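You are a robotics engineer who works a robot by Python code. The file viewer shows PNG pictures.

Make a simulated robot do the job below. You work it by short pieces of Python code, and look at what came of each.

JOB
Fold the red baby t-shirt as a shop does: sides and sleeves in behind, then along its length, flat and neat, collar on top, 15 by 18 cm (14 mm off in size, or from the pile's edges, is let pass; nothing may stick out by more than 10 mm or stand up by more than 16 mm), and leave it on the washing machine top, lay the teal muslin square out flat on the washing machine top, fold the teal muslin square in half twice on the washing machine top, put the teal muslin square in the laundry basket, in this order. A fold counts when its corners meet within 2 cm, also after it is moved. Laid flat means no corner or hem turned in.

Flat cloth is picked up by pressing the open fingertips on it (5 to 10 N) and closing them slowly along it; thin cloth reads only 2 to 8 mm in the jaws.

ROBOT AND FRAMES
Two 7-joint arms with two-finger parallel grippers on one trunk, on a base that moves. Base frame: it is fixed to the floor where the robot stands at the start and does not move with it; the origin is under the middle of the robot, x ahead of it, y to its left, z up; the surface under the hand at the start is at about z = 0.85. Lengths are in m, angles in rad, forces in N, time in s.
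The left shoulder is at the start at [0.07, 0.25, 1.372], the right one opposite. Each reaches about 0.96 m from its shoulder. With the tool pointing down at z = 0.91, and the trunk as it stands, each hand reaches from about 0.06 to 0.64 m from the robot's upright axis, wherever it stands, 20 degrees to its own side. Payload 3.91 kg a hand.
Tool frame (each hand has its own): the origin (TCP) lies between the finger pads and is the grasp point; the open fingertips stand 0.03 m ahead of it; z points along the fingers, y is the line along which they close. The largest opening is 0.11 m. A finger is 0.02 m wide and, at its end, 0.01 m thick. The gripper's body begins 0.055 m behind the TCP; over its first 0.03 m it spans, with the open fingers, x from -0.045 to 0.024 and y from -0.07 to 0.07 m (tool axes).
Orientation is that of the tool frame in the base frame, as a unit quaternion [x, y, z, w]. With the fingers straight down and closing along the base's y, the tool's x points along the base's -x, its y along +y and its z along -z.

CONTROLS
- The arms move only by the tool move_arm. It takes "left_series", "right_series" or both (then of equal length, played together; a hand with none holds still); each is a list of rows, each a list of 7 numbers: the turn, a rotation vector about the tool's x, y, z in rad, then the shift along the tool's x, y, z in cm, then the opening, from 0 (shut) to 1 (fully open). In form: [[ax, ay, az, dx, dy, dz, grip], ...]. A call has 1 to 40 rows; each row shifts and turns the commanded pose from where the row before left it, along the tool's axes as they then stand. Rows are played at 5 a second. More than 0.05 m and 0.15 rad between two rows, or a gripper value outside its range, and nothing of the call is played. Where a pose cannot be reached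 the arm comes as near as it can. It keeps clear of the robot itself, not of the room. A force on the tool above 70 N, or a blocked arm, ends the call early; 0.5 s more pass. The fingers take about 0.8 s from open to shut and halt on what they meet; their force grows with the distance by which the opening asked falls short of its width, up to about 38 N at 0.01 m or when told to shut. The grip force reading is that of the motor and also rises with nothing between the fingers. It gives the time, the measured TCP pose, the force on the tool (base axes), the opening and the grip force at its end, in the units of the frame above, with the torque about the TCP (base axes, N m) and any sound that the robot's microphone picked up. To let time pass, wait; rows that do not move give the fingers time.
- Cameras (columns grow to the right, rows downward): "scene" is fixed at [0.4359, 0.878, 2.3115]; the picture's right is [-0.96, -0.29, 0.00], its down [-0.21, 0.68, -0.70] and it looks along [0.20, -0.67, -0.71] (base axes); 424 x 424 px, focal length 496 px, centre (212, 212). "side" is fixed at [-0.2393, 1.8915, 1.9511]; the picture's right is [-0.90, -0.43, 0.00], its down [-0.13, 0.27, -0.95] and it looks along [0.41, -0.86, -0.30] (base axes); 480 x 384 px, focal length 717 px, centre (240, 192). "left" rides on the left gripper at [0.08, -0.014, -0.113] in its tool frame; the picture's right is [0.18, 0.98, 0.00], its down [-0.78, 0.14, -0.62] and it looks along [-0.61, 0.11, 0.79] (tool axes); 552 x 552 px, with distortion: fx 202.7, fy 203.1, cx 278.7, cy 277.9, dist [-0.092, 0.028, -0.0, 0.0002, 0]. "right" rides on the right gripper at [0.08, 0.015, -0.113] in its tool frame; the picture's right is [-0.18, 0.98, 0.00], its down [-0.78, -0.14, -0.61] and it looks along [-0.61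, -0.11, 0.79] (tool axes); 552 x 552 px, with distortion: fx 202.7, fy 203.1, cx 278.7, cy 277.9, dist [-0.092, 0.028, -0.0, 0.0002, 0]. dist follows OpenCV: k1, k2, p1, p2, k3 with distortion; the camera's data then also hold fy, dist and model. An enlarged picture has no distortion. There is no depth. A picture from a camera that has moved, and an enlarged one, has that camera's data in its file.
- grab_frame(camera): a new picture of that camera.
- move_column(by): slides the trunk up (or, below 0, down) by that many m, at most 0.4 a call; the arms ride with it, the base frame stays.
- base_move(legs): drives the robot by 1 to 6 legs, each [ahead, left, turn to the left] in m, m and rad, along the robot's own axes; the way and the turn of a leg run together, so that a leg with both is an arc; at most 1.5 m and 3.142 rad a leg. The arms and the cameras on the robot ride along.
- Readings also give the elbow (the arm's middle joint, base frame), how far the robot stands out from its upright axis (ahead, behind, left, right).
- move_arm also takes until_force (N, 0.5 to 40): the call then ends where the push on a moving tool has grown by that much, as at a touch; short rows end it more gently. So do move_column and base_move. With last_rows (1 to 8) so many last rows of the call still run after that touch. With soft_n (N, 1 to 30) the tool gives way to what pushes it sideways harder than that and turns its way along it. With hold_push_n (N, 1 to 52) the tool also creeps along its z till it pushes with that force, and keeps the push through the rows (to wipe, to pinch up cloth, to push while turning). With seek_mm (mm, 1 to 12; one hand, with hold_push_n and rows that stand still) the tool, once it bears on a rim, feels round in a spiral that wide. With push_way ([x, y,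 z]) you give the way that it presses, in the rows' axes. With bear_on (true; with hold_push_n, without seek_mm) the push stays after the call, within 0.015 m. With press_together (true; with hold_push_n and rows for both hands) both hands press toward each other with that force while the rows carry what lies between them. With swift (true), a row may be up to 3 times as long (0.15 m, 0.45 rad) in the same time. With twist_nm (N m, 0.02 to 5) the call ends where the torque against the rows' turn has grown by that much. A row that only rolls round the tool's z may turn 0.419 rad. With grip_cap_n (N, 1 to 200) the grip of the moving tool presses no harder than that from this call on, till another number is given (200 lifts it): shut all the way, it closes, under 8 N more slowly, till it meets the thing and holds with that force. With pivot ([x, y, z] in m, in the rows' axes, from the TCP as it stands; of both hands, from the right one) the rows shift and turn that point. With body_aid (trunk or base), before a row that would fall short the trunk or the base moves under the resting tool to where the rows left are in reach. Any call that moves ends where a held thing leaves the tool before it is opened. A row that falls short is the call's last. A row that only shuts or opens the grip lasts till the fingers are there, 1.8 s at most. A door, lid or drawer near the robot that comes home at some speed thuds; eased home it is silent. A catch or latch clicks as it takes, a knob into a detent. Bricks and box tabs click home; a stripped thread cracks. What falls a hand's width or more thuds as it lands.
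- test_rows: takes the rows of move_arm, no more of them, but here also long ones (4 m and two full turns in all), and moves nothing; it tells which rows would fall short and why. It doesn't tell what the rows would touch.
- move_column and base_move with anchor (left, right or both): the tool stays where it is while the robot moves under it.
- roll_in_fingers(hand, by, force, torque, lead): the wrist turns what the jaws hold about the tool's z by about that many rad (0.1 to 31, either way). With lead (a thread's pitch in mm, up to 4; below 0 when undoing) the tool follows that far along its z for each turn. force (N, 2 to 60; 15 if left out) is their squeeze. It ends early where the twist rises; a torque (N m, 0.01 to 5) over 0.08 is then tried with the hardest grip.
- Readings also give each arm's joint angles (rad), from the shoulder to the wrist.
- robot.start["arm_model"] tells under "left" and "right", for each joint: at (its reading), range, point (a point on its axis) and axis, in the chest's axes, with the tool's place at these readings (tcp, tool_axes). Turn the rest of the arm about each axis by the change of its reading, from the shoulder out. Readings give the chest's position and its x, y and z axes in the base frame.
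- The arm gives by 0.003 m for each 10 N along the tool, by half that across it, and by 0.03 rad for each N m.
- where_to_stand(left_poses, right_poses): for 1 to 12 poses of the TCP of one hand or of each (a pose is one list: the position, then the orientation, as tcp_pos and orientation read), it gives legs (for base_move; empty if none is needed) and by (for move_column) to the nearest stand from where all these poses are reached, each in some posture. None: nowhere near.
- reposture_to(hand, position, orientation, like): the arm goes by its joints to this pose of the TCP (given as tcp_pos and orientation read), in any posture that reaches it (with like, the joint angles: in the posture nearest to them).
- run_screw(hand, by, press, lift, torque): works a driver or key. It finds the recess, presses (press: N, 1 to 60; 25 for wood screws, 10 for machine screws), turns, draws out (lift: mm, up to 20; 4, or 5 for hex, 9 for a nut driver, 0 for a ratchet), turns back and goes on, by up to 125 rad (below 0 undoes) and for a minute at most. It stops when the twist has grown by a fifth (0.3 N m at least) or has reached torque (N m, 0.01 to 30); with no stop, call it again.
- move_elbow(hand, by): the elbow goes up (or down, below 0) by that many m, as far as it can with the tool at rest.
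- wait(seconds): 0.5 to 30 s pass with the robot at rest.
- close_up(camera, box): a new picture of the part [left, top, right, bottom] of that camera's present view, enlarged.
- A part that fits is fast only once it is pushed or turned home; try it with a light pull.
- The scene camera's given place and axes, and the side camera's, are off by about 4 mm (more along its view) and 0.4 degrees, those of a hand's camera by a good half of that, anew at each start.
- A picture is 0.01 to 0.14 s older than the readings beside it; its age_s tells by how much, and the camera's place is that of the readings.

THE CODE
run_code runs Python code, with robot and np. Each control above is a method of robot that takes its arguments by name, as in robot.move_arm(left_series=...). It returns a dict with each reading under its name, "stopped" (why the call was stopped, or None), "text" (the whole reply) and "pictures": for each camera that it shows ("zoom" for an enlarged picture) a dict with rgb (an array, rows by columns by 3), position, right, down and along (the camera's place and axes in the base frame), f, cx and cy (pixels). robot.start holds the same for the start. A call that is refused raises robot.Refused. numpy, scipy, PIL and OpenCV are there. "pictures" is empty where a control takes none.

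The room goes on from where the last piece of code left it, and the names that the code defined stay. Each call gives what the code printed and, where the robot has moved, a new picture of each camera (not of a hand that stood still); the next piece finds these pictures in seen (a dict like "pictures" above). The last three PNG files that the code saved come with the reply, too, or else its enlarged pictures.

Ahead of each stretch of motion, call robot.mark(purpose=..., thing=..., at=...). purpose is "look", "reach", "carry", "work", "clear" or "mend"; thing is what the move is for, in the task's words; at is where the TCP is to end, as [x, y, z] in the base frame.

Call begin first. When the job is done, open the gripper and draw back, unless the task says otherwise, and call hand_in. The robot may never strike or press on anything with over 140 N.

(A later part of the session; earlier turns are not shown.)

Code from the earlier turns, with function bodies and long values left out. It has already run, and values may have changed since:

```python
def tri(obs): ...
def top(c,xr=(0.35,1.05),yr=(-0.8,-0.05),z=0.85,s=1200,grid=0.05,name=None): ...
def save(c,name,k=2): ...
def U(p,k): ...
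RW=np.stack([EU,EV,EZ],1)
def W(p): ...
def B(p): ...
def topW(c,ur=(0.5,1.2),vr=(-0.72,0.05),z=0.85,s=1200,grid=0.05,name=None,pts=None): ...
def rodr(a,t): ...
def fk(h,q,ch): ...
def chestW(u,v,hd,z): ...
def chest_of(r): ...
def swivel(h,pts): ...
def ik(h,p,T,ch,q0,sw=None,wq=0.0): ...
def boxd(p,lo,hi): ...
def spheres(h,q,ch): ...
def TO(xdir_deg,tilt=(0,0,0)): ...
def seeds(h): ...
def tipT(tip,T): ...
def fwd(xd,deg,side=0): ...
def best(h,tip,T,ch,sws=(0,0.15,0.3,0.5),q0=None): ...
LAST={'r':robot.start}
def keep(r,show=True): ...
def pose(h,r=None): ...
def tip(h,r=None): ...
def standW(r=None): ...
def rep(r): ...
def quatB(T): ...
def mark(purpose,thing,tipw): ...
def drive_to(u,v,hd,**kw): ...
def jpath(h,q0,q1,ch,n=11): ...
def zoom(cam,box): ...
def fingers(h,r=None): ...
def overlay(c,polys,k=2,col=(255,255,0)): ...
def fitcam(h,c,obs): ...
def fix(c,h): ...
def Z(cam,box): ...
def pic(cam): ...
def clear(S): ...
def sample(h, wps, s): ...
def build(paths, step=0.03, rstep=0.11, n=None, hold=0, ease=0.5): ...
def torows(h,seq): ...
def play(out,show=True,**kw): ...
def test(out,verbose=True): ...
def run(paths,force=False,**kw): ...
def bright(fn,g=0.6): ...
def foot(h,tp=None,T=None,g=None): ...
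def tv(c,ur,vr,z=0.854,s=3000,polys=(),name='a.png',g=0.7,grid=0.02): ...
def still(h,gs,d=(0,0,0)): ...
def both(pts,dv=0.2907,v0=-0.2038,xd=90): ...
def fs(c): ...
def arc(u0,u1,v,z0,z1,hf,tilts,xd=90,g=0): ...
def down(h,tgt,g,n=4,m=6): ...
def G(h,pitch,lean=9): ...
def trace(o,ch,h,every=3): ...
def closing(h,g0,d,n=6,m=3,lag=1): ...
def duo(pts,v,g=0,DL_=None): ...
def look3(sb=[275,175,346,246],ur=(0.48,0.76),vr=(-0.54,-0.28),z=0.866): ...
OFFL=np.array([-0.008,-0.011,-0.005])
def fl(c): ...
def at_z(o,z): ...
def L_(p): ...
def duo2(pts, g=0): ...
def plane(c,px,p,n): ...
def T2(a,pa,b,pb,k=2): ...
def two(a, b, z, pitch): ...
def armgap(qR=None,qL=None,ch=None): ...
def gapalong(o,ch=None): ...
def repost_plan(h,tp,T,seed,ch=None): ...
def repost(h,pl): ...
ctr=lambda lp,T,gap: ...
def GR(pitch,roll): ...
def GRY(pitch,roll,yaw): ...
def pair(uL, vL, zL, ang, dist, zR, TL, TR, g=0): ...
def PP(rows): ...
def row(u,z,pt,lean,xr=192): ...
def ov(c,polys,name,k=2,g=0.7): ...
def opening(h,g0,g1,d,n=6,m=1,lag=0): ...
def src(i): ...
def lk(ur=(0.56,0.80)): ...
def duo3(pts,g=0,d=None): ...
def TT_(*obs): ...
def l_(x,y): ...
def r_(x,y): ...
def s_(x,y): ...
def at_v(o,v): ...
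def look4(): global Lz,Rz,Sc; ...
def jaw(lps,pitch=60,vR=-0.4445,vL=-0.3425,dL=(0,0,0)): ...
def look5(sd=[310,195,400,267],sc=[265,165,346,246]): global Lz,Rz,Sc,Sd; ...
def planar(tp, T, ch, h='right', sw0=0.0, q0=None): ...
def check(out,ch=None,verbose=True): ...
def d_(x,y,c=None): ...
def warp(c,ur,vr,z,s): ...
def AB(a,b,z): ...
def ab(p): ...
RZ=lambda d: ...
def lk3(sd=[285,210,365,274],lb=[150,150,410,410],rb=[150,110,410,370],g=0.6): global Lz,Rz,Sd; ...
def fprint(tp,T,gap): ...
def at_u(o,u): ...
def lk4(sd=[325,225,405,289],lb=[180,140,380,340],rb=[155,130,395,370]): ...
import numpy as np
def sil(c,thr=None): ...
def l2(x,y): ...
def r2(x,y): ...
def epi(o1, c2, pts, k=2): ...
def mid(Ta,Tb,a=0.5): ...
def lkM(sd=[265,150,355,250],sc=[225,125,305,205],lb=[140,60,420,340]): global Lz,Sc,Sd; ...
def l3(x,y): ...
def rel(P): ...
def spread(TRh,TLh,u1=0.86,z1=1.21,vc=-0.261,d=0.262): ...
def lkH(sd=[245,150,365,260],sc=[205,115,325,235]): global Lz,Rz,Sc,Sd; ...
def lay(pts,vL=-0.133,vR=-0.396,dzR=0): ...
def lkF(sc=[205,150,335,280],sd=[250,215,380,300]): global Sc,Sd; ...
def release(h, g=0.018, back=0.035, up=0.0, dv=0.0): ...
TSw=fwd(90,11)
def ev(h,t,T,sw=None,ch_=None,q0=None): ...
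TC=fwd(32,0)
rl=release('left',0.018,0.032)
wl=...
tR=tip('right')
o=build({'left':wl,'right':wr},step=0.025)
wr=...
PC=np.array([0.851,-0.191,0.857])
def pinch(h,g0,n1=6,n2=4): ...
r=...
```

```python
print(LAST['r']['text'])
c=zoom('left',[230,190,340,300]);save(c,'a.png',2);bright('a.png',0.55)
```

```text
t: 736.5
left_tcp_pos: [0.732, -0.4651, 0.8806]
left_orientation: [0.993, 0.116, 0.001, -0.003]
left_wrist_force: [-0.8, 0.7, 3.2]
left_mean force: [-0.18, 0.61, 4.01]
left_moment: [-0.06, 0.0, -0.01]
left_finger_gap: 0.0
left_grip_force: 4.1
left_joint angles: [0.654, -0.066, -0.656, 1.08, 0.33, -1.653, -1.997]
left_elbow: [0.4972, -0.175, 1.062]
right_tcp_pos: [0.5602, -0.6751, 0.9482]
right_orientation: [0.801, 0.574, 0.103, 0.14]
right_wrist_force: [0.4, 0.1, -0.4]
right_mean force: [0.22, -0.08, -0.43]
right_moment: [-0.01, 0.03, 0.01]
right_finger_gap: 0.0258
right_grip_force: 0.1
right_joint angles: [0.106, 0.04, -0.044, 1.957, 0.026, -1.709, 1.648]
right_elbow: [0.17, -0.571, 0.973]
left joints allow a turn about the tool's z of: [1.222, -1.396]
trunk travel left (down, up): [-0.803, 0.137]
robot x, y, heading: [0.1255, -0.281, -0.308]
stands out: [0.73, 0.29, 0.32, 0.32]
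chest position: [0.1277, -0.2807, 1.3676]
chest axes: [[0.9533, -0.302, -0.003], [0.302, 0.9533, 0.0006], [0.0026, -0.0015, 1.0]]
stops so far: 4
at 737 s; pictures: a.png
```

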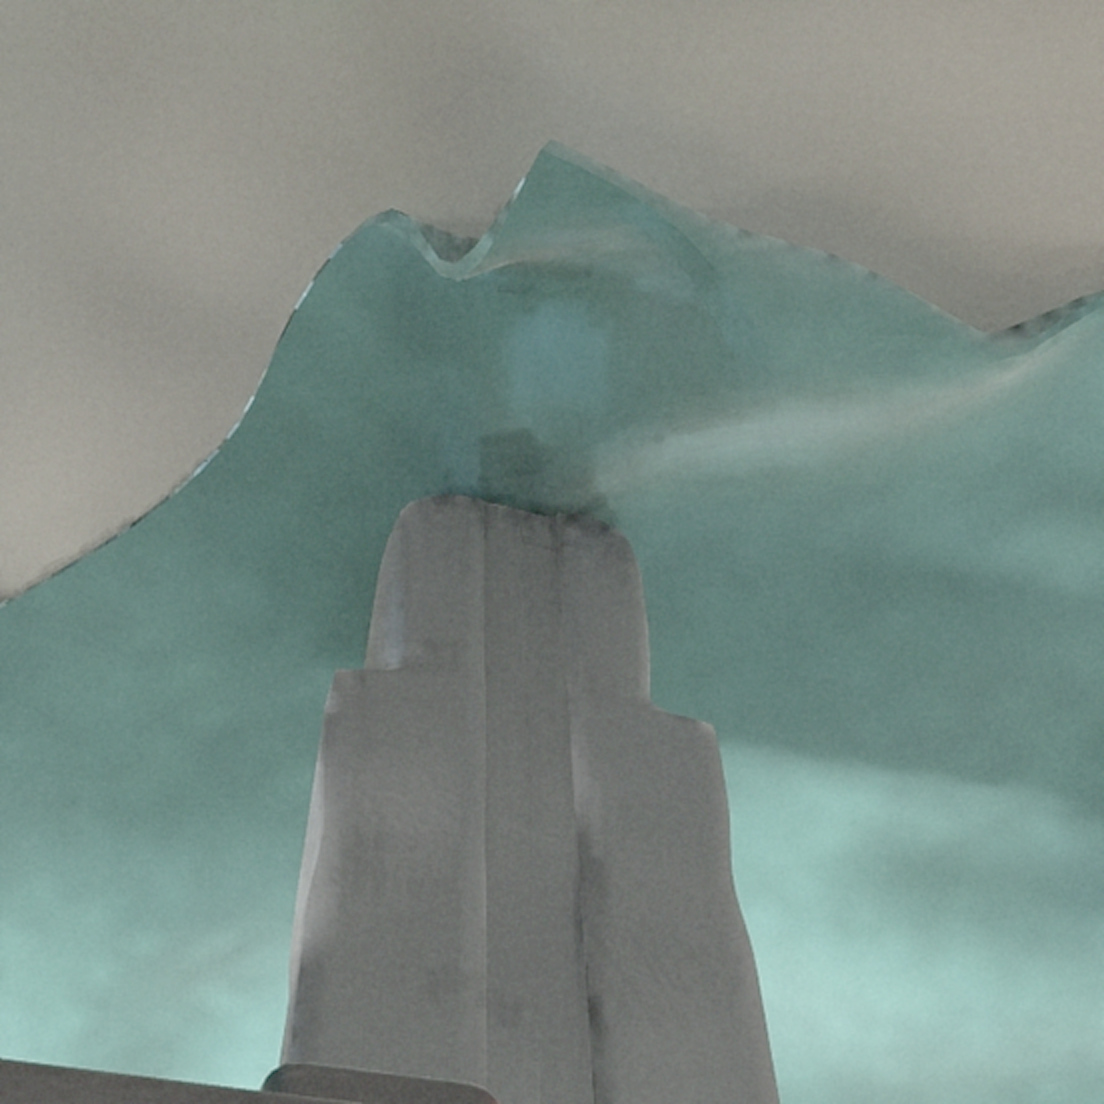

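```python
def wr_(h,r=None):
    r=r or LAST['r'];F=RW.T@np.array(r.get(h+'_mean force',r[h+'_wrist_force']));M=RW.T@np.array(r[h+'_moment']);T=pose(h,r)[1]
    Ft=T.T@F;Mt=T.T@M;Mtip=Mt-np.cross([0,0,0.03],T.T@(RW.T@np.array(r[h+'_wrist_force'])))
    return Ft.round(2),Mtip.round(3)
print(wr_('left'))
mark('mend','teal muslin square',PC)
r=play({'left':opening('left',0.004,0.032,(0,0,0),n=5,m=2)});print(wr_('left'))
Lz=fl(robot.grab_frame(camera='left')['pictures']['left'])
c=zoom('left',[220,180,360,320]);save(c,'a.png',2);bright('a.png',0.55)
_=tv(Lz,(0.78,0.98),(-0.28,-0.08),z=0.857,s=4000,name='b.png',g=0.6,polys=fprint(tip('left')-OFFL,TC,0.032))
```

```text
(array([-0.02, -0.66, -4.01]), array([-0.085,  0.004,  0.01 ]))
t 743.1 stopped None stand [ 0.2101 -0.2248  0.0236  1.3676]
  left tip [ 0.8436 -0.2018  0.8506] z [ 0.  0. -1.] x [0.85 0.53 0.  ] F [0.4 0.9 4.6] gap 0.0319 gf 0.2
     q [ 0.65 -0.07 -0.66  1.08  0.33 -1.65 -2.  ] elb [ 0.527 -0.004  1.062] sw 0.37 {'basket': 0.063, 'top': 0.072}
  right tip [ 0.7598 -0.4557  0.9201] z [ 0.34  0.01 -0.94] x [-0.01  1.    0.  ] F [ 0.3  0.2 -0.4] gap 0.0258 gf 0.2
     q [ 0.11  0.04 -0.04  1.96  0.03 -1.71  1.65] elb [ 0.347 -0.485  0.973] sw 0.05 {'wall': 0.065}
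(array([ 0.08, -0.07, -4.72]), array([ 0.001, -0.011,  0.02 ]))
at 743 s; pictures: scene, left, side, a.png, b.png
```

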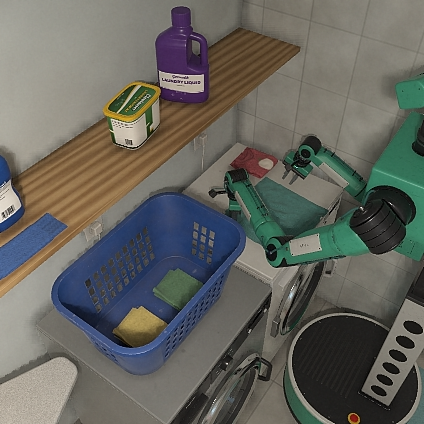

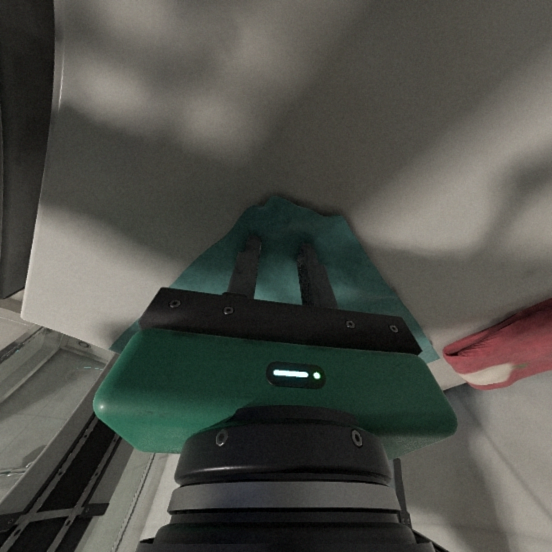

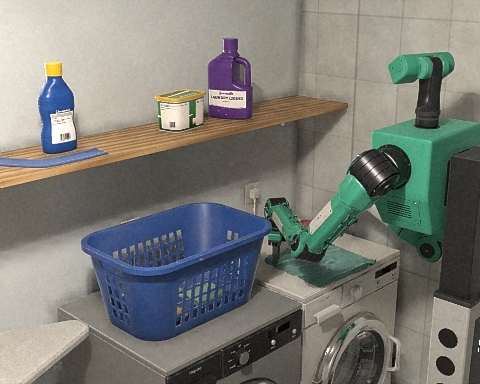

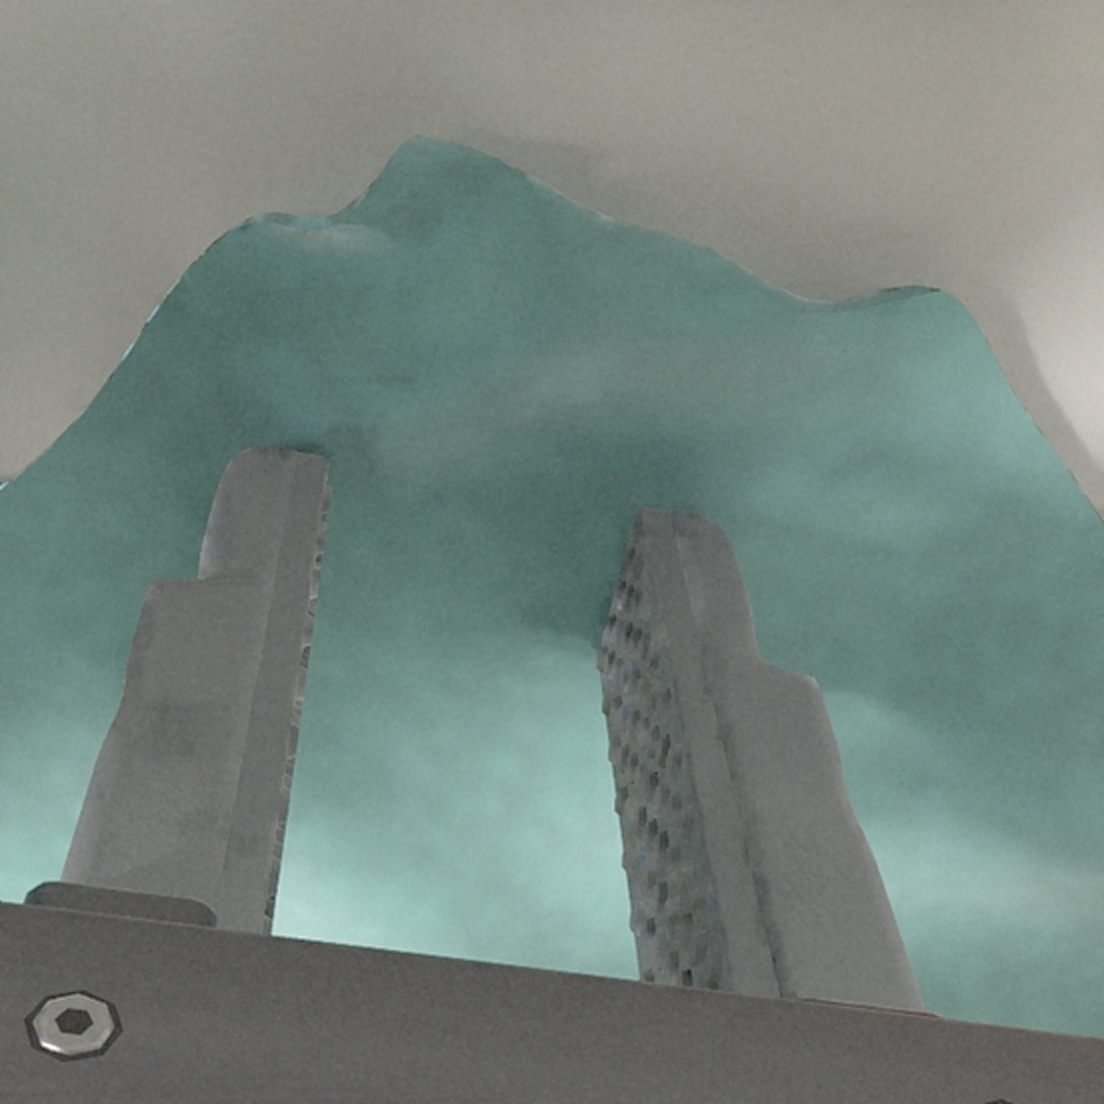

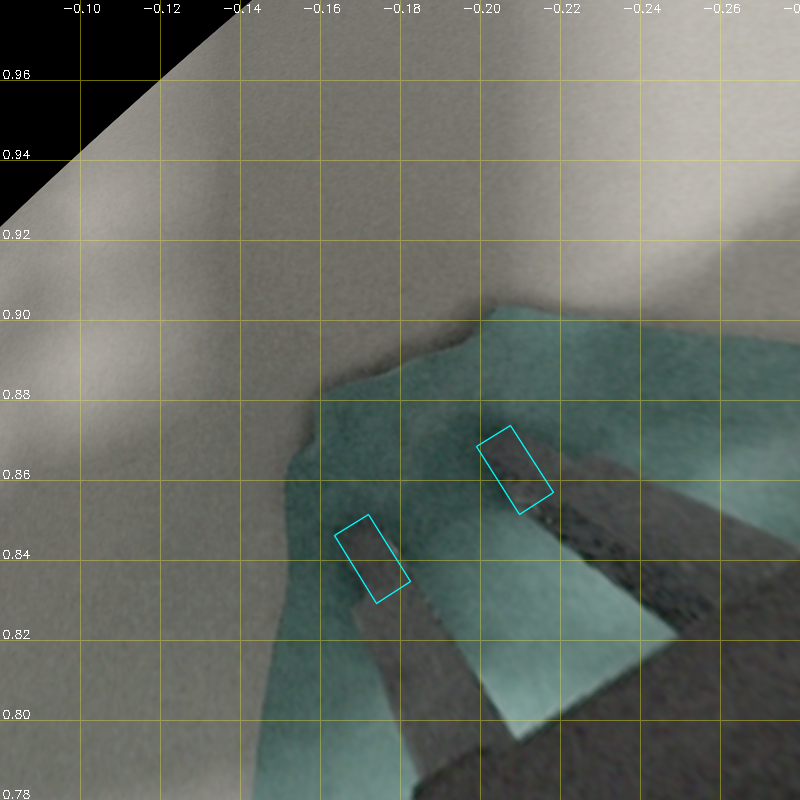

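```python
def tiltx(h,th,g,n=7):
    p,T=pose(h);t=tip(h);T2=T@rodr([1,0,0],th)
    seq=[(tipT(t,mid(T,T2,0.5)),mid(T,T2,0.5),g),(tipT(t,T2),T2,g)]+[(tipT(t,T2),T2,g)]*2
    r=play({h:seq},show=False,hold_push_n=n);print('t',r['t'],tip(h).round(4),pose(h)[1][:,2].round(3),wr_(h));return r
r=tiltx('left',0.02,0.032)
```

```text
t 744.1 [ 0.8437 -0.2022  0.8505] [-0.005  0.015 -1.   ] (array([ 0.34, -1.31, -6.29]), array([-0.122, -0.073,  0.011]))
at 744 s; pictures: scene, side
```

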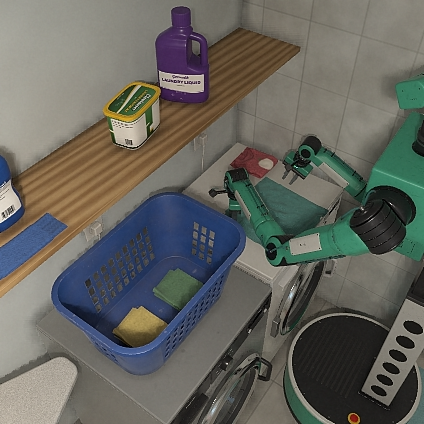

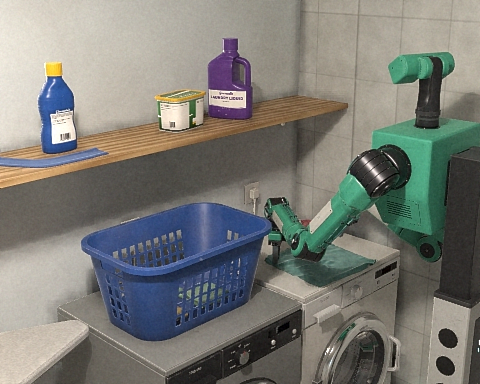

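```python
r=play({'left':closing('left',0.032,(0,0,0),n=4,m=1)},hold_push_n=7);print(wr_('left'))
c=zoom('left',[220,180,360,320]);save(c,'a.png',2);bright('a.png',0.55)
c=zoom('side',[250,230,305,274]);save(c,'b.png',2);bright('b.png',0.6)
```

```text
t 755.3 stopped None stand [ 0.2101 -0.2248  0.0236  1.3678]
  left tip [ 0.8439 -0.2022  0.8505] z [-0.01  0.01 -1.  ] x [0.85 0.53 0.  ] F [-1.6 -0.6  5.7] gap 0.0009 gf 0.9
     q [ 0.66 -0.07 -0.66  1.06  0.33 -1.66 -2.  ] elb [ 0.53  -0.006  1.064] sw 0.38 {'basket': 0.062, 'top': 0.072}
  right tip [ 0.7596 -0.4558  0.9201] z [ 0.34  0.01 -0.94] x [-0.01  1.    0.  ] F [ 0.1  0.3 -0.5] gap 0.0258 gf 0.0
     q [ 0.11  0.04 -0.04  1.96  0.03 -1.71  1.65] elb [ 0.347 -0.485  0.973] sw 0.05 {'wall': 0.065}
(array([-0.22, -0.63, -7.02]), array([-0.118,  0.056,  0.01 ]))
at 755 s; pictures: scene, left, side, a.png, b.png
```

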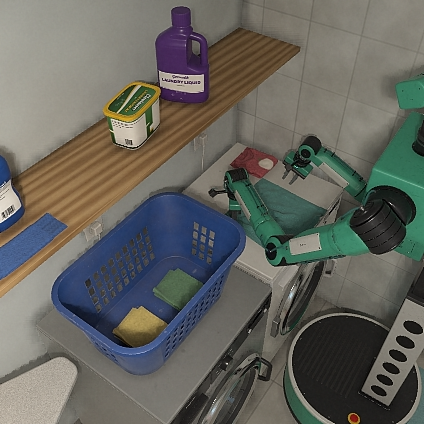

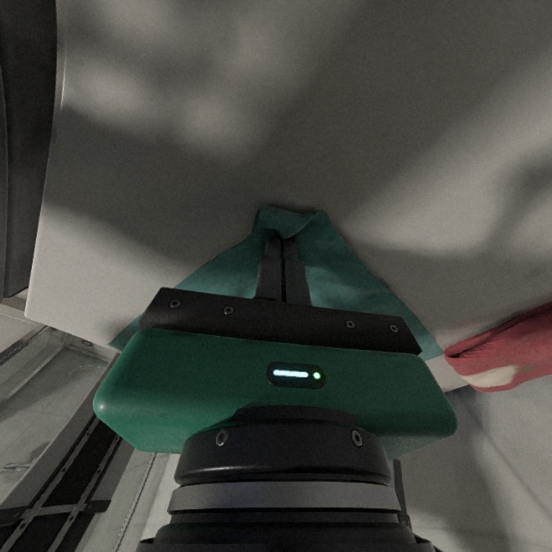

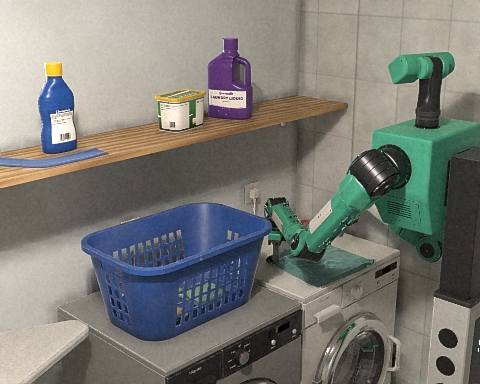

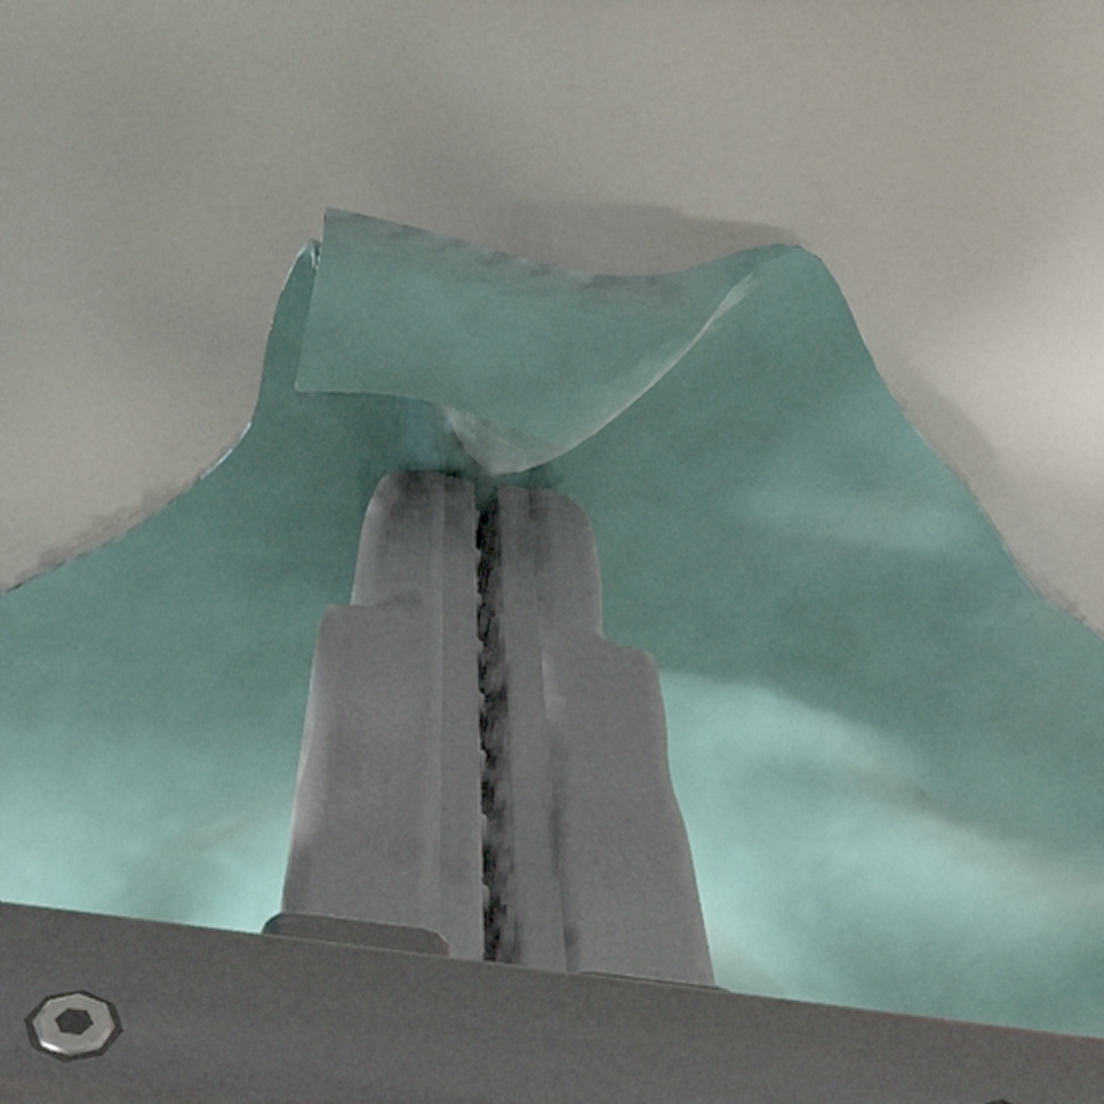

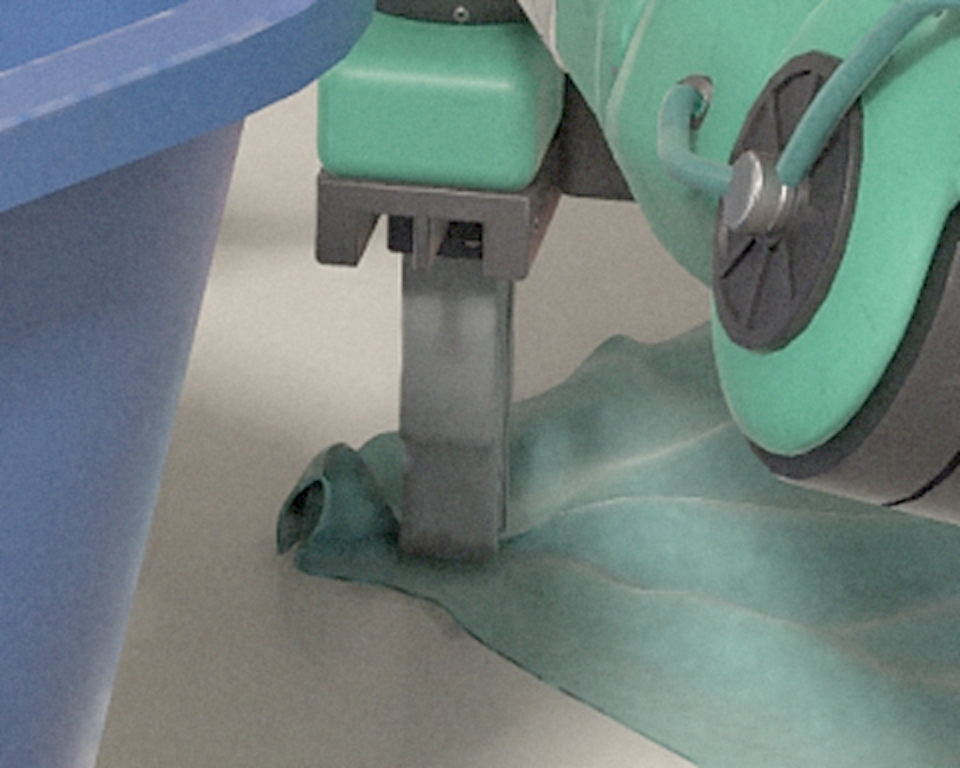

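```python
r=keep(robot.wait(seconds=0.5))
c=zoom('side',[262,250,286,269]);save(c,'b.png',2);bright('b.png',0.5)
c=zoom('left',[240,190,335,285]);save(c,'a.png',2);bright('a.png',0.5)
```

```text
t 755.9 stopped None stand [ 0.2101 -0.2248  0.0236  1.3678]
  left tip [ 0.8439 -0.2022  0.8505] z [-0.01  0.01 -1.  ] x [0.85 0.53 0.  ] F [-1.2 -0.8  6. ] gap 0.0009 gf 1.0
     q [ 0.66 -0.07 -0.66  1.06  0.33 -1.66 -2.  ] elb [ 0.531 -0.005  1.064] sw 0.38 {'basket': 0.061, 'top': 0.072}
  right tip [ 0.7597 -0.4559  0.9201] z [ 0.34  0.01 -0.94] x [-0.01  1.    0.  ] F [ 0.3  0.2 -0.5] gap 0.0258 gf 0.0
     q [ 0.11  0.04 -0.04  1.96  0.03 -1.71  1.65] elb [ 0.347 -0.485  0.973] sw 0.05 {'wall': 0.065}
at 756 s; pictures: scene, side, b.png, a.png
```

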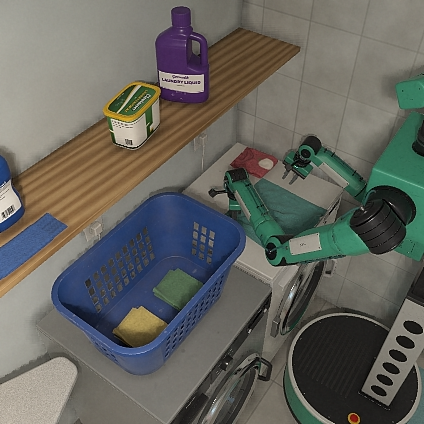

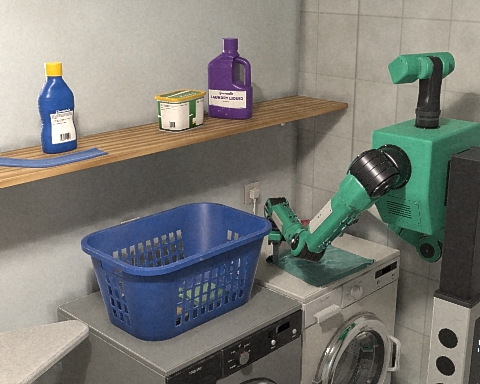

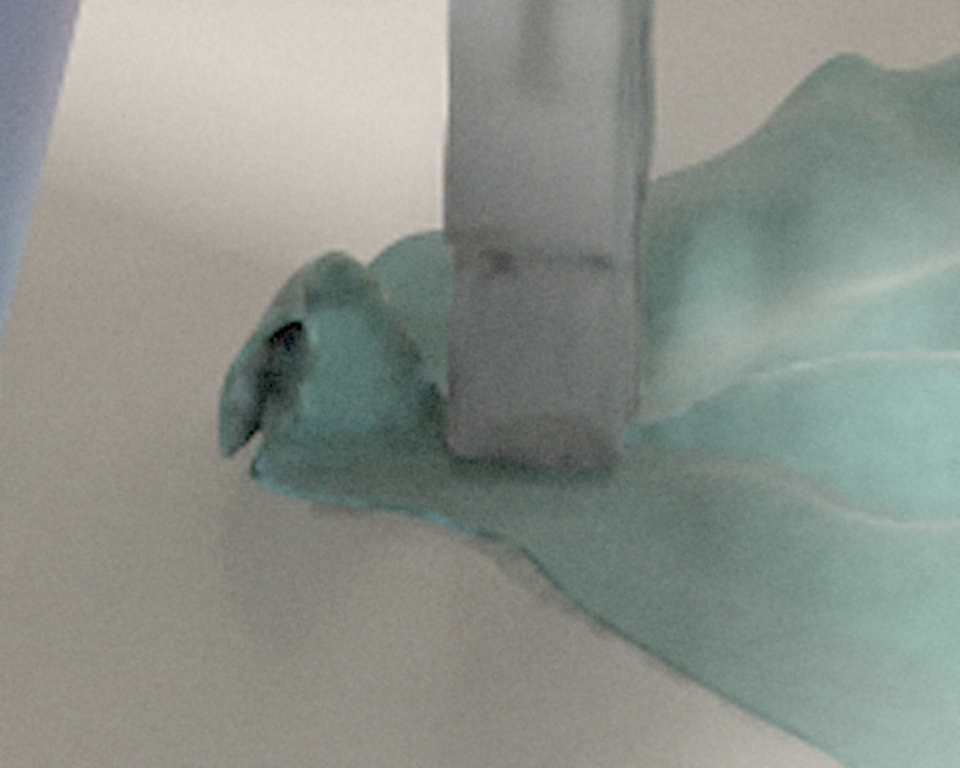

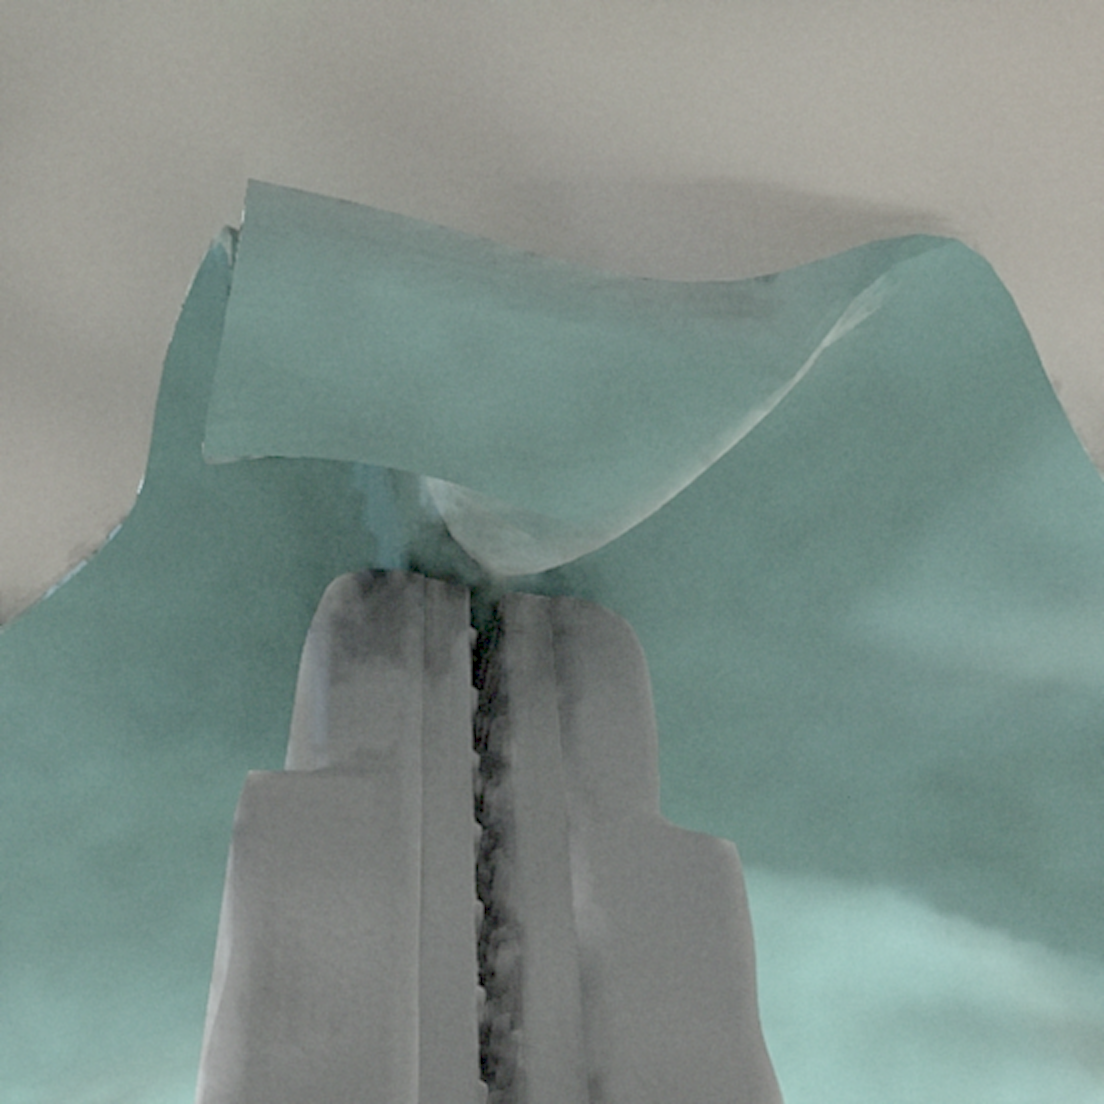

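```python
nC=np.array([0.848,0.53,0]);dC=np.array([0.53,-0.848,0])
def outT(deg): return rodr(dC,np.radians(deg))@TC
print(outT(20)[:,2])
t0=tip('left')
mark('work','teal muslin square',t0-OFFL+[0,0,0.02])
r=run({'left':[(t0+[0,0,0.006],TC,0),(t0+[0,0,0.02]-0.002*nC,outT(12),0)]},step=0.005,hold=1)
c=zoom('side',[255,240,295,272]);save(c,'b.png',2);bright('b.png',0.5)
c=zoom('left',[220,180,360,320]);save(c,'a.png',2);bright('a.png',0.5)
```

```text
[ 0.29    0.1813 -0.9397]
 chk left 6 err 0.0000 marg [1.77 0.33 1.81 1.02 2.53 0.35 1.  ] end sw 0.43 {'basket': 0.06}
t 757.2 stopped None stand [ 0.2101 -0.2248  0.0236  1.3678]
  left tip [ 0.8415 -0.2019  0.8672] z [ 0.17  0.11 -0.98] x [0.83 0.52 0.2 ] F [ 0.   0.  -0.1] gap 0.0006 gf 0.0
     q [ 0.61 -0.03 -0.76  1.23  0.19 -1.65 -1.9 ] elb [0.514 0.008 1.05 ] sw 0.43 {'basket': 0.07}
  right tip [ 0.7597 -0.4558  0.9202] z [ 0.34  0.01 -0.94] x [-0.01  1.    0.  ] F [ 0.4  0.1 -0.5] gap 0.0258 gf 0.0
     q [ 0.11  0.04 -0.04  1.96  0.03 -1.71  1.65] elb [ 0.347 -0.485  0.973] sw 0.05 {'wall': 0.065}
at 757 s; pictures: scene, left, side, b.png, a.png
```

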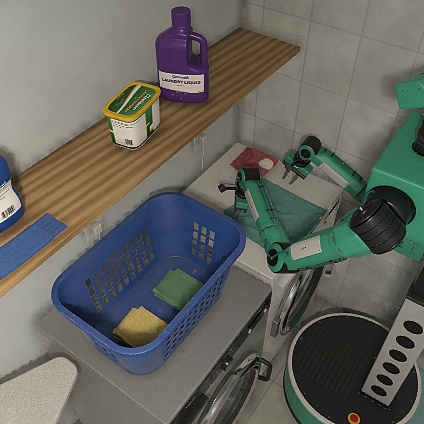

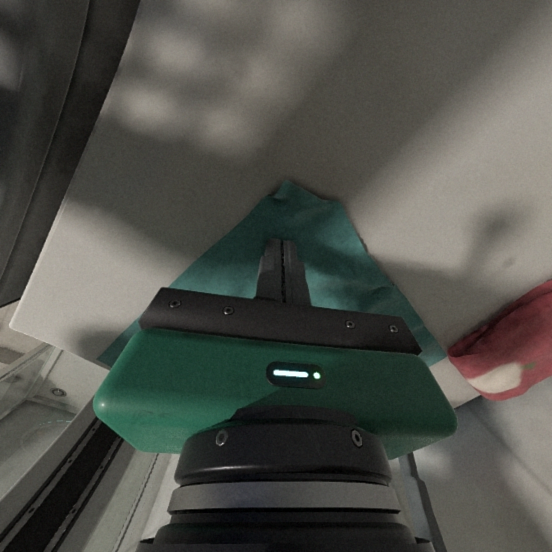

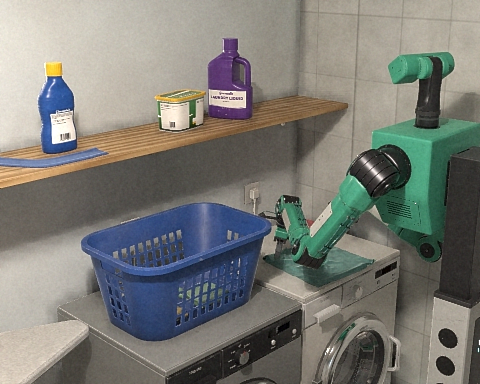

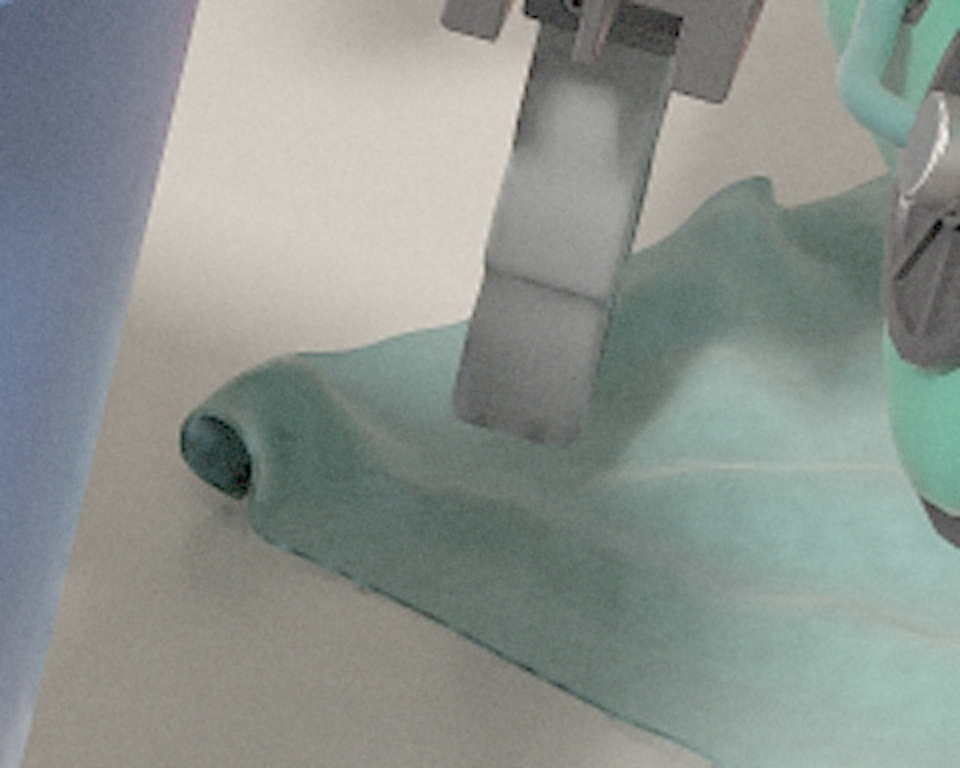

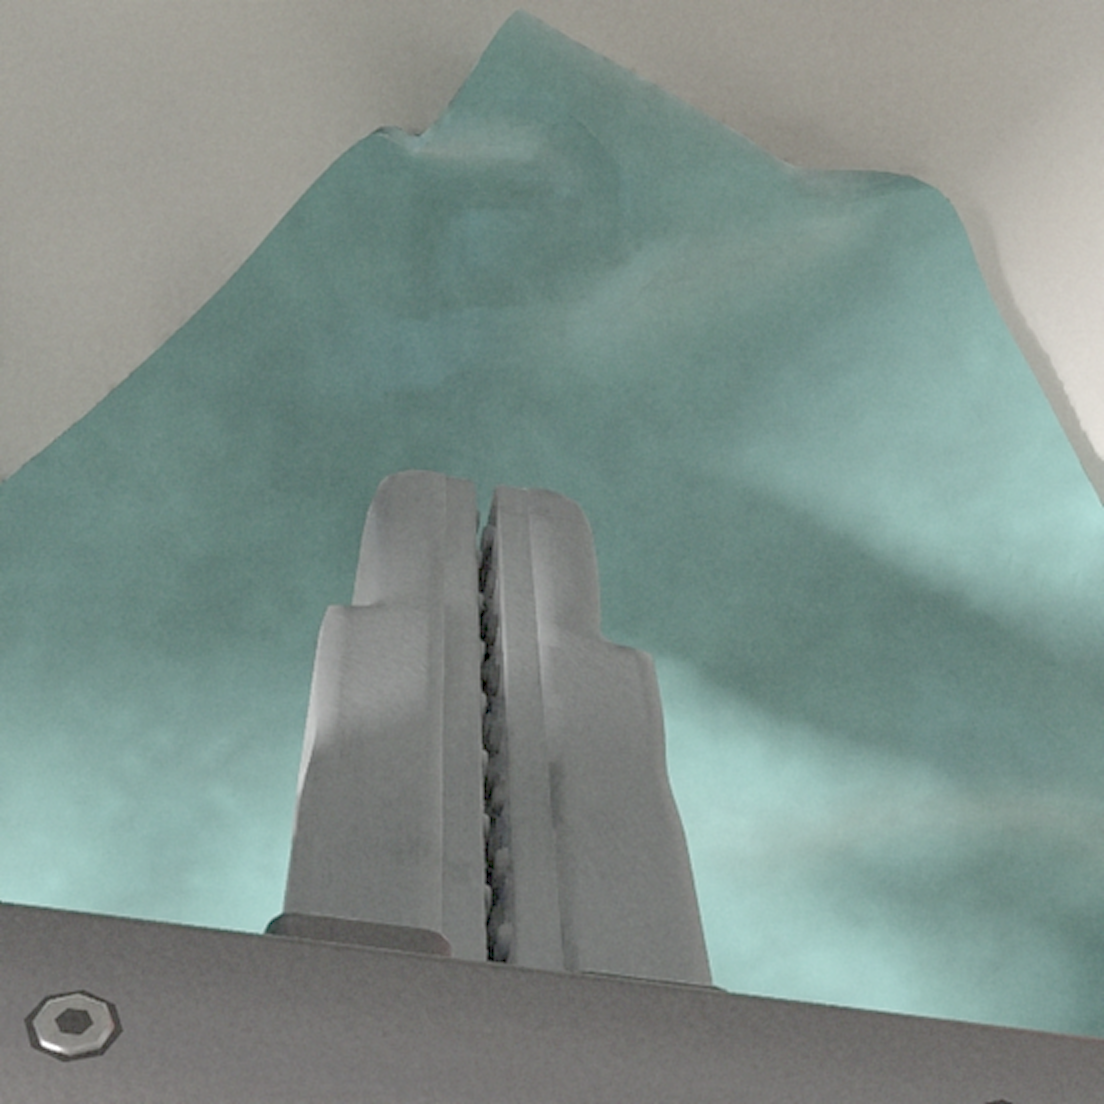

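```python
Lz=fl(robot.grab_frame(camera='left')['pictures']['left'])
TV=fwd(0,0);PC=np.array([0.846,-0.187,0.857])
_=tv(Lz,(0.76,0.96),(-0.30,-0.10),z=0.858,s=4000,name='b.png',g=0.55,polys=fprint(PC,TV,0.04))
c=zoom('side',[250,215,380,300]);save(c,'a.png',2);bright('a.png',0.6)
```

```text
at 757 s; pictures: b.png, a.png
```

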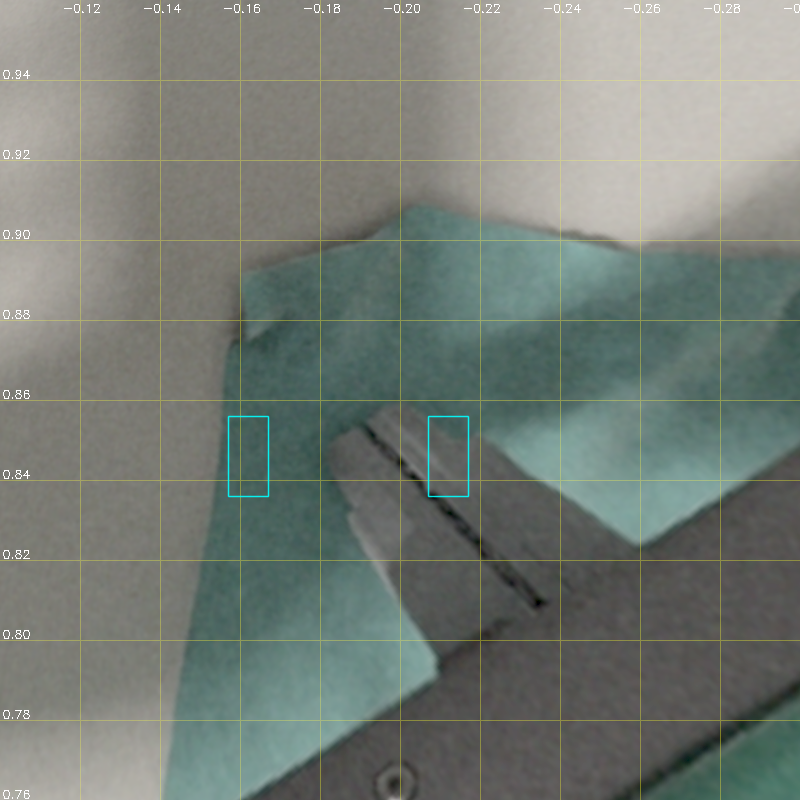

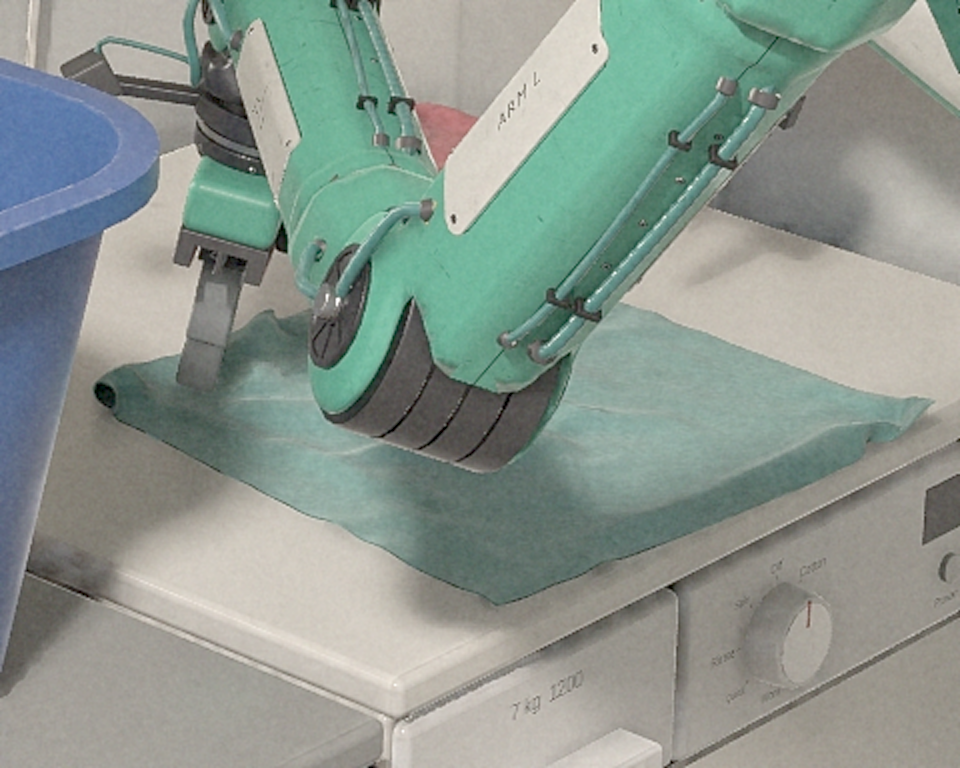

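```python
PC=np.array([0.855,-0.190,0.857]);TV=rodr([1,0,0],0.014)@fwd(0,0);print(TV[:,2])
def press(h,g,M0,n=6,tol=0.35):
    r=play({h:still(h,[g]*4)},show=False,hold_push_n=n)
    for k in range(3):
        F,M=wr_(h);b=(M[0]-M0[0])/(abs(F[2])*(g/2+0.005))
        print('press',h,tip(h).round(4),F,M,'imbalance %.2f'%b)
        if abs(b)<tol: break
        r=tiltx(h,0.012*np.clip(b,-1,1)*(1.3 if abs(b)>0.8 else 0.8),g,n)
    return r
mark('mend','teal muslin square',PC)
r=run({'left':[(L_(PC+[-0.002,0,0.018]),mid(pose('left')[1],TV,0.7),0.03),(L_(PC+[0,0,0.009]),TV,0.04)]},step=0.008,hold=2)
M0L=wr_('left')[1];print(wr_('left'))
r=run({'left':[(L_(PC+[0,0,-0.005]),TV,0.04)]},step=0.005,until_force=3,show=False)
r=press('left',0.04,M0L)
c=zoom('left',[200,170,360,330]);save(c,'a.png',2);bright('a.png',0.5)
```

```text
[ 0.      0.014  -0.9999]
 chk left 9 err 0.0000 marg [1.78 0.37 1.78 1.03 2.4  0.36 0.51] end sw 0.53 {'basket': 0.033}
t 759.1 stopped None stand [ 0.2101 -0.2248  0.0236  1.3679]
  left tip [ 0.8472 -0.2011  0.8607] z [-0.    0.02 -1.  ] x [ 1.  0. -0.] F [0.2 0.2 0. ] gap 0.0397 gf 0.0
     q [ 0.72 -0.01 -0.8   1.08  0.48 -1.64 -2.47] elb [0.547 0.018 1.078] sw 0.54 {'basket': 0.031}
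  right tip [ 0.7599 -0.4557  0.92  ] z [ 0.34  0.01 -0.94] x [-0.01  1.    0.  ] F [ 0.2 -0.  -0.7] gap 0.0258 gf 0.1
     q [ 0.1   0.04 -0.04  1.96  0.03 -1.71  1.65] elb [ 0.346 -0.485  0.973] sw 0.05 {'wall': 0.065}
(array([ 0.09, -0.12,  0.26]), array([-0.046, -0.001,  0.01 ]))
 chk left 4 err 0.0000 marg [1.87 0.38 1.76 1.   2.39 0.38 0.51] end sw 0.54 {'basket': 0.031, 'top': 0.066}
press left [ 0.8471 -0.2016  0.8503] [-0.61 -0.6  -5.29] [-0.142 -0.073  0.012] imbalance -0.73
t 762.6 [ 0.8472 -0.2018  0.8503] [ 0.002  0.011 -1.   ] (array([-0.16, -1.21, -6.02]), array([-0.031, -0.019,  0.   ]))
press left [ 0.8472 -0.2018  0.8503] [-0.16 -1.21 -6.02] [-0.031 -0.019  0.   ] imbalance 0.10
at 763 s; pictures: scene, left, side, a.png
```

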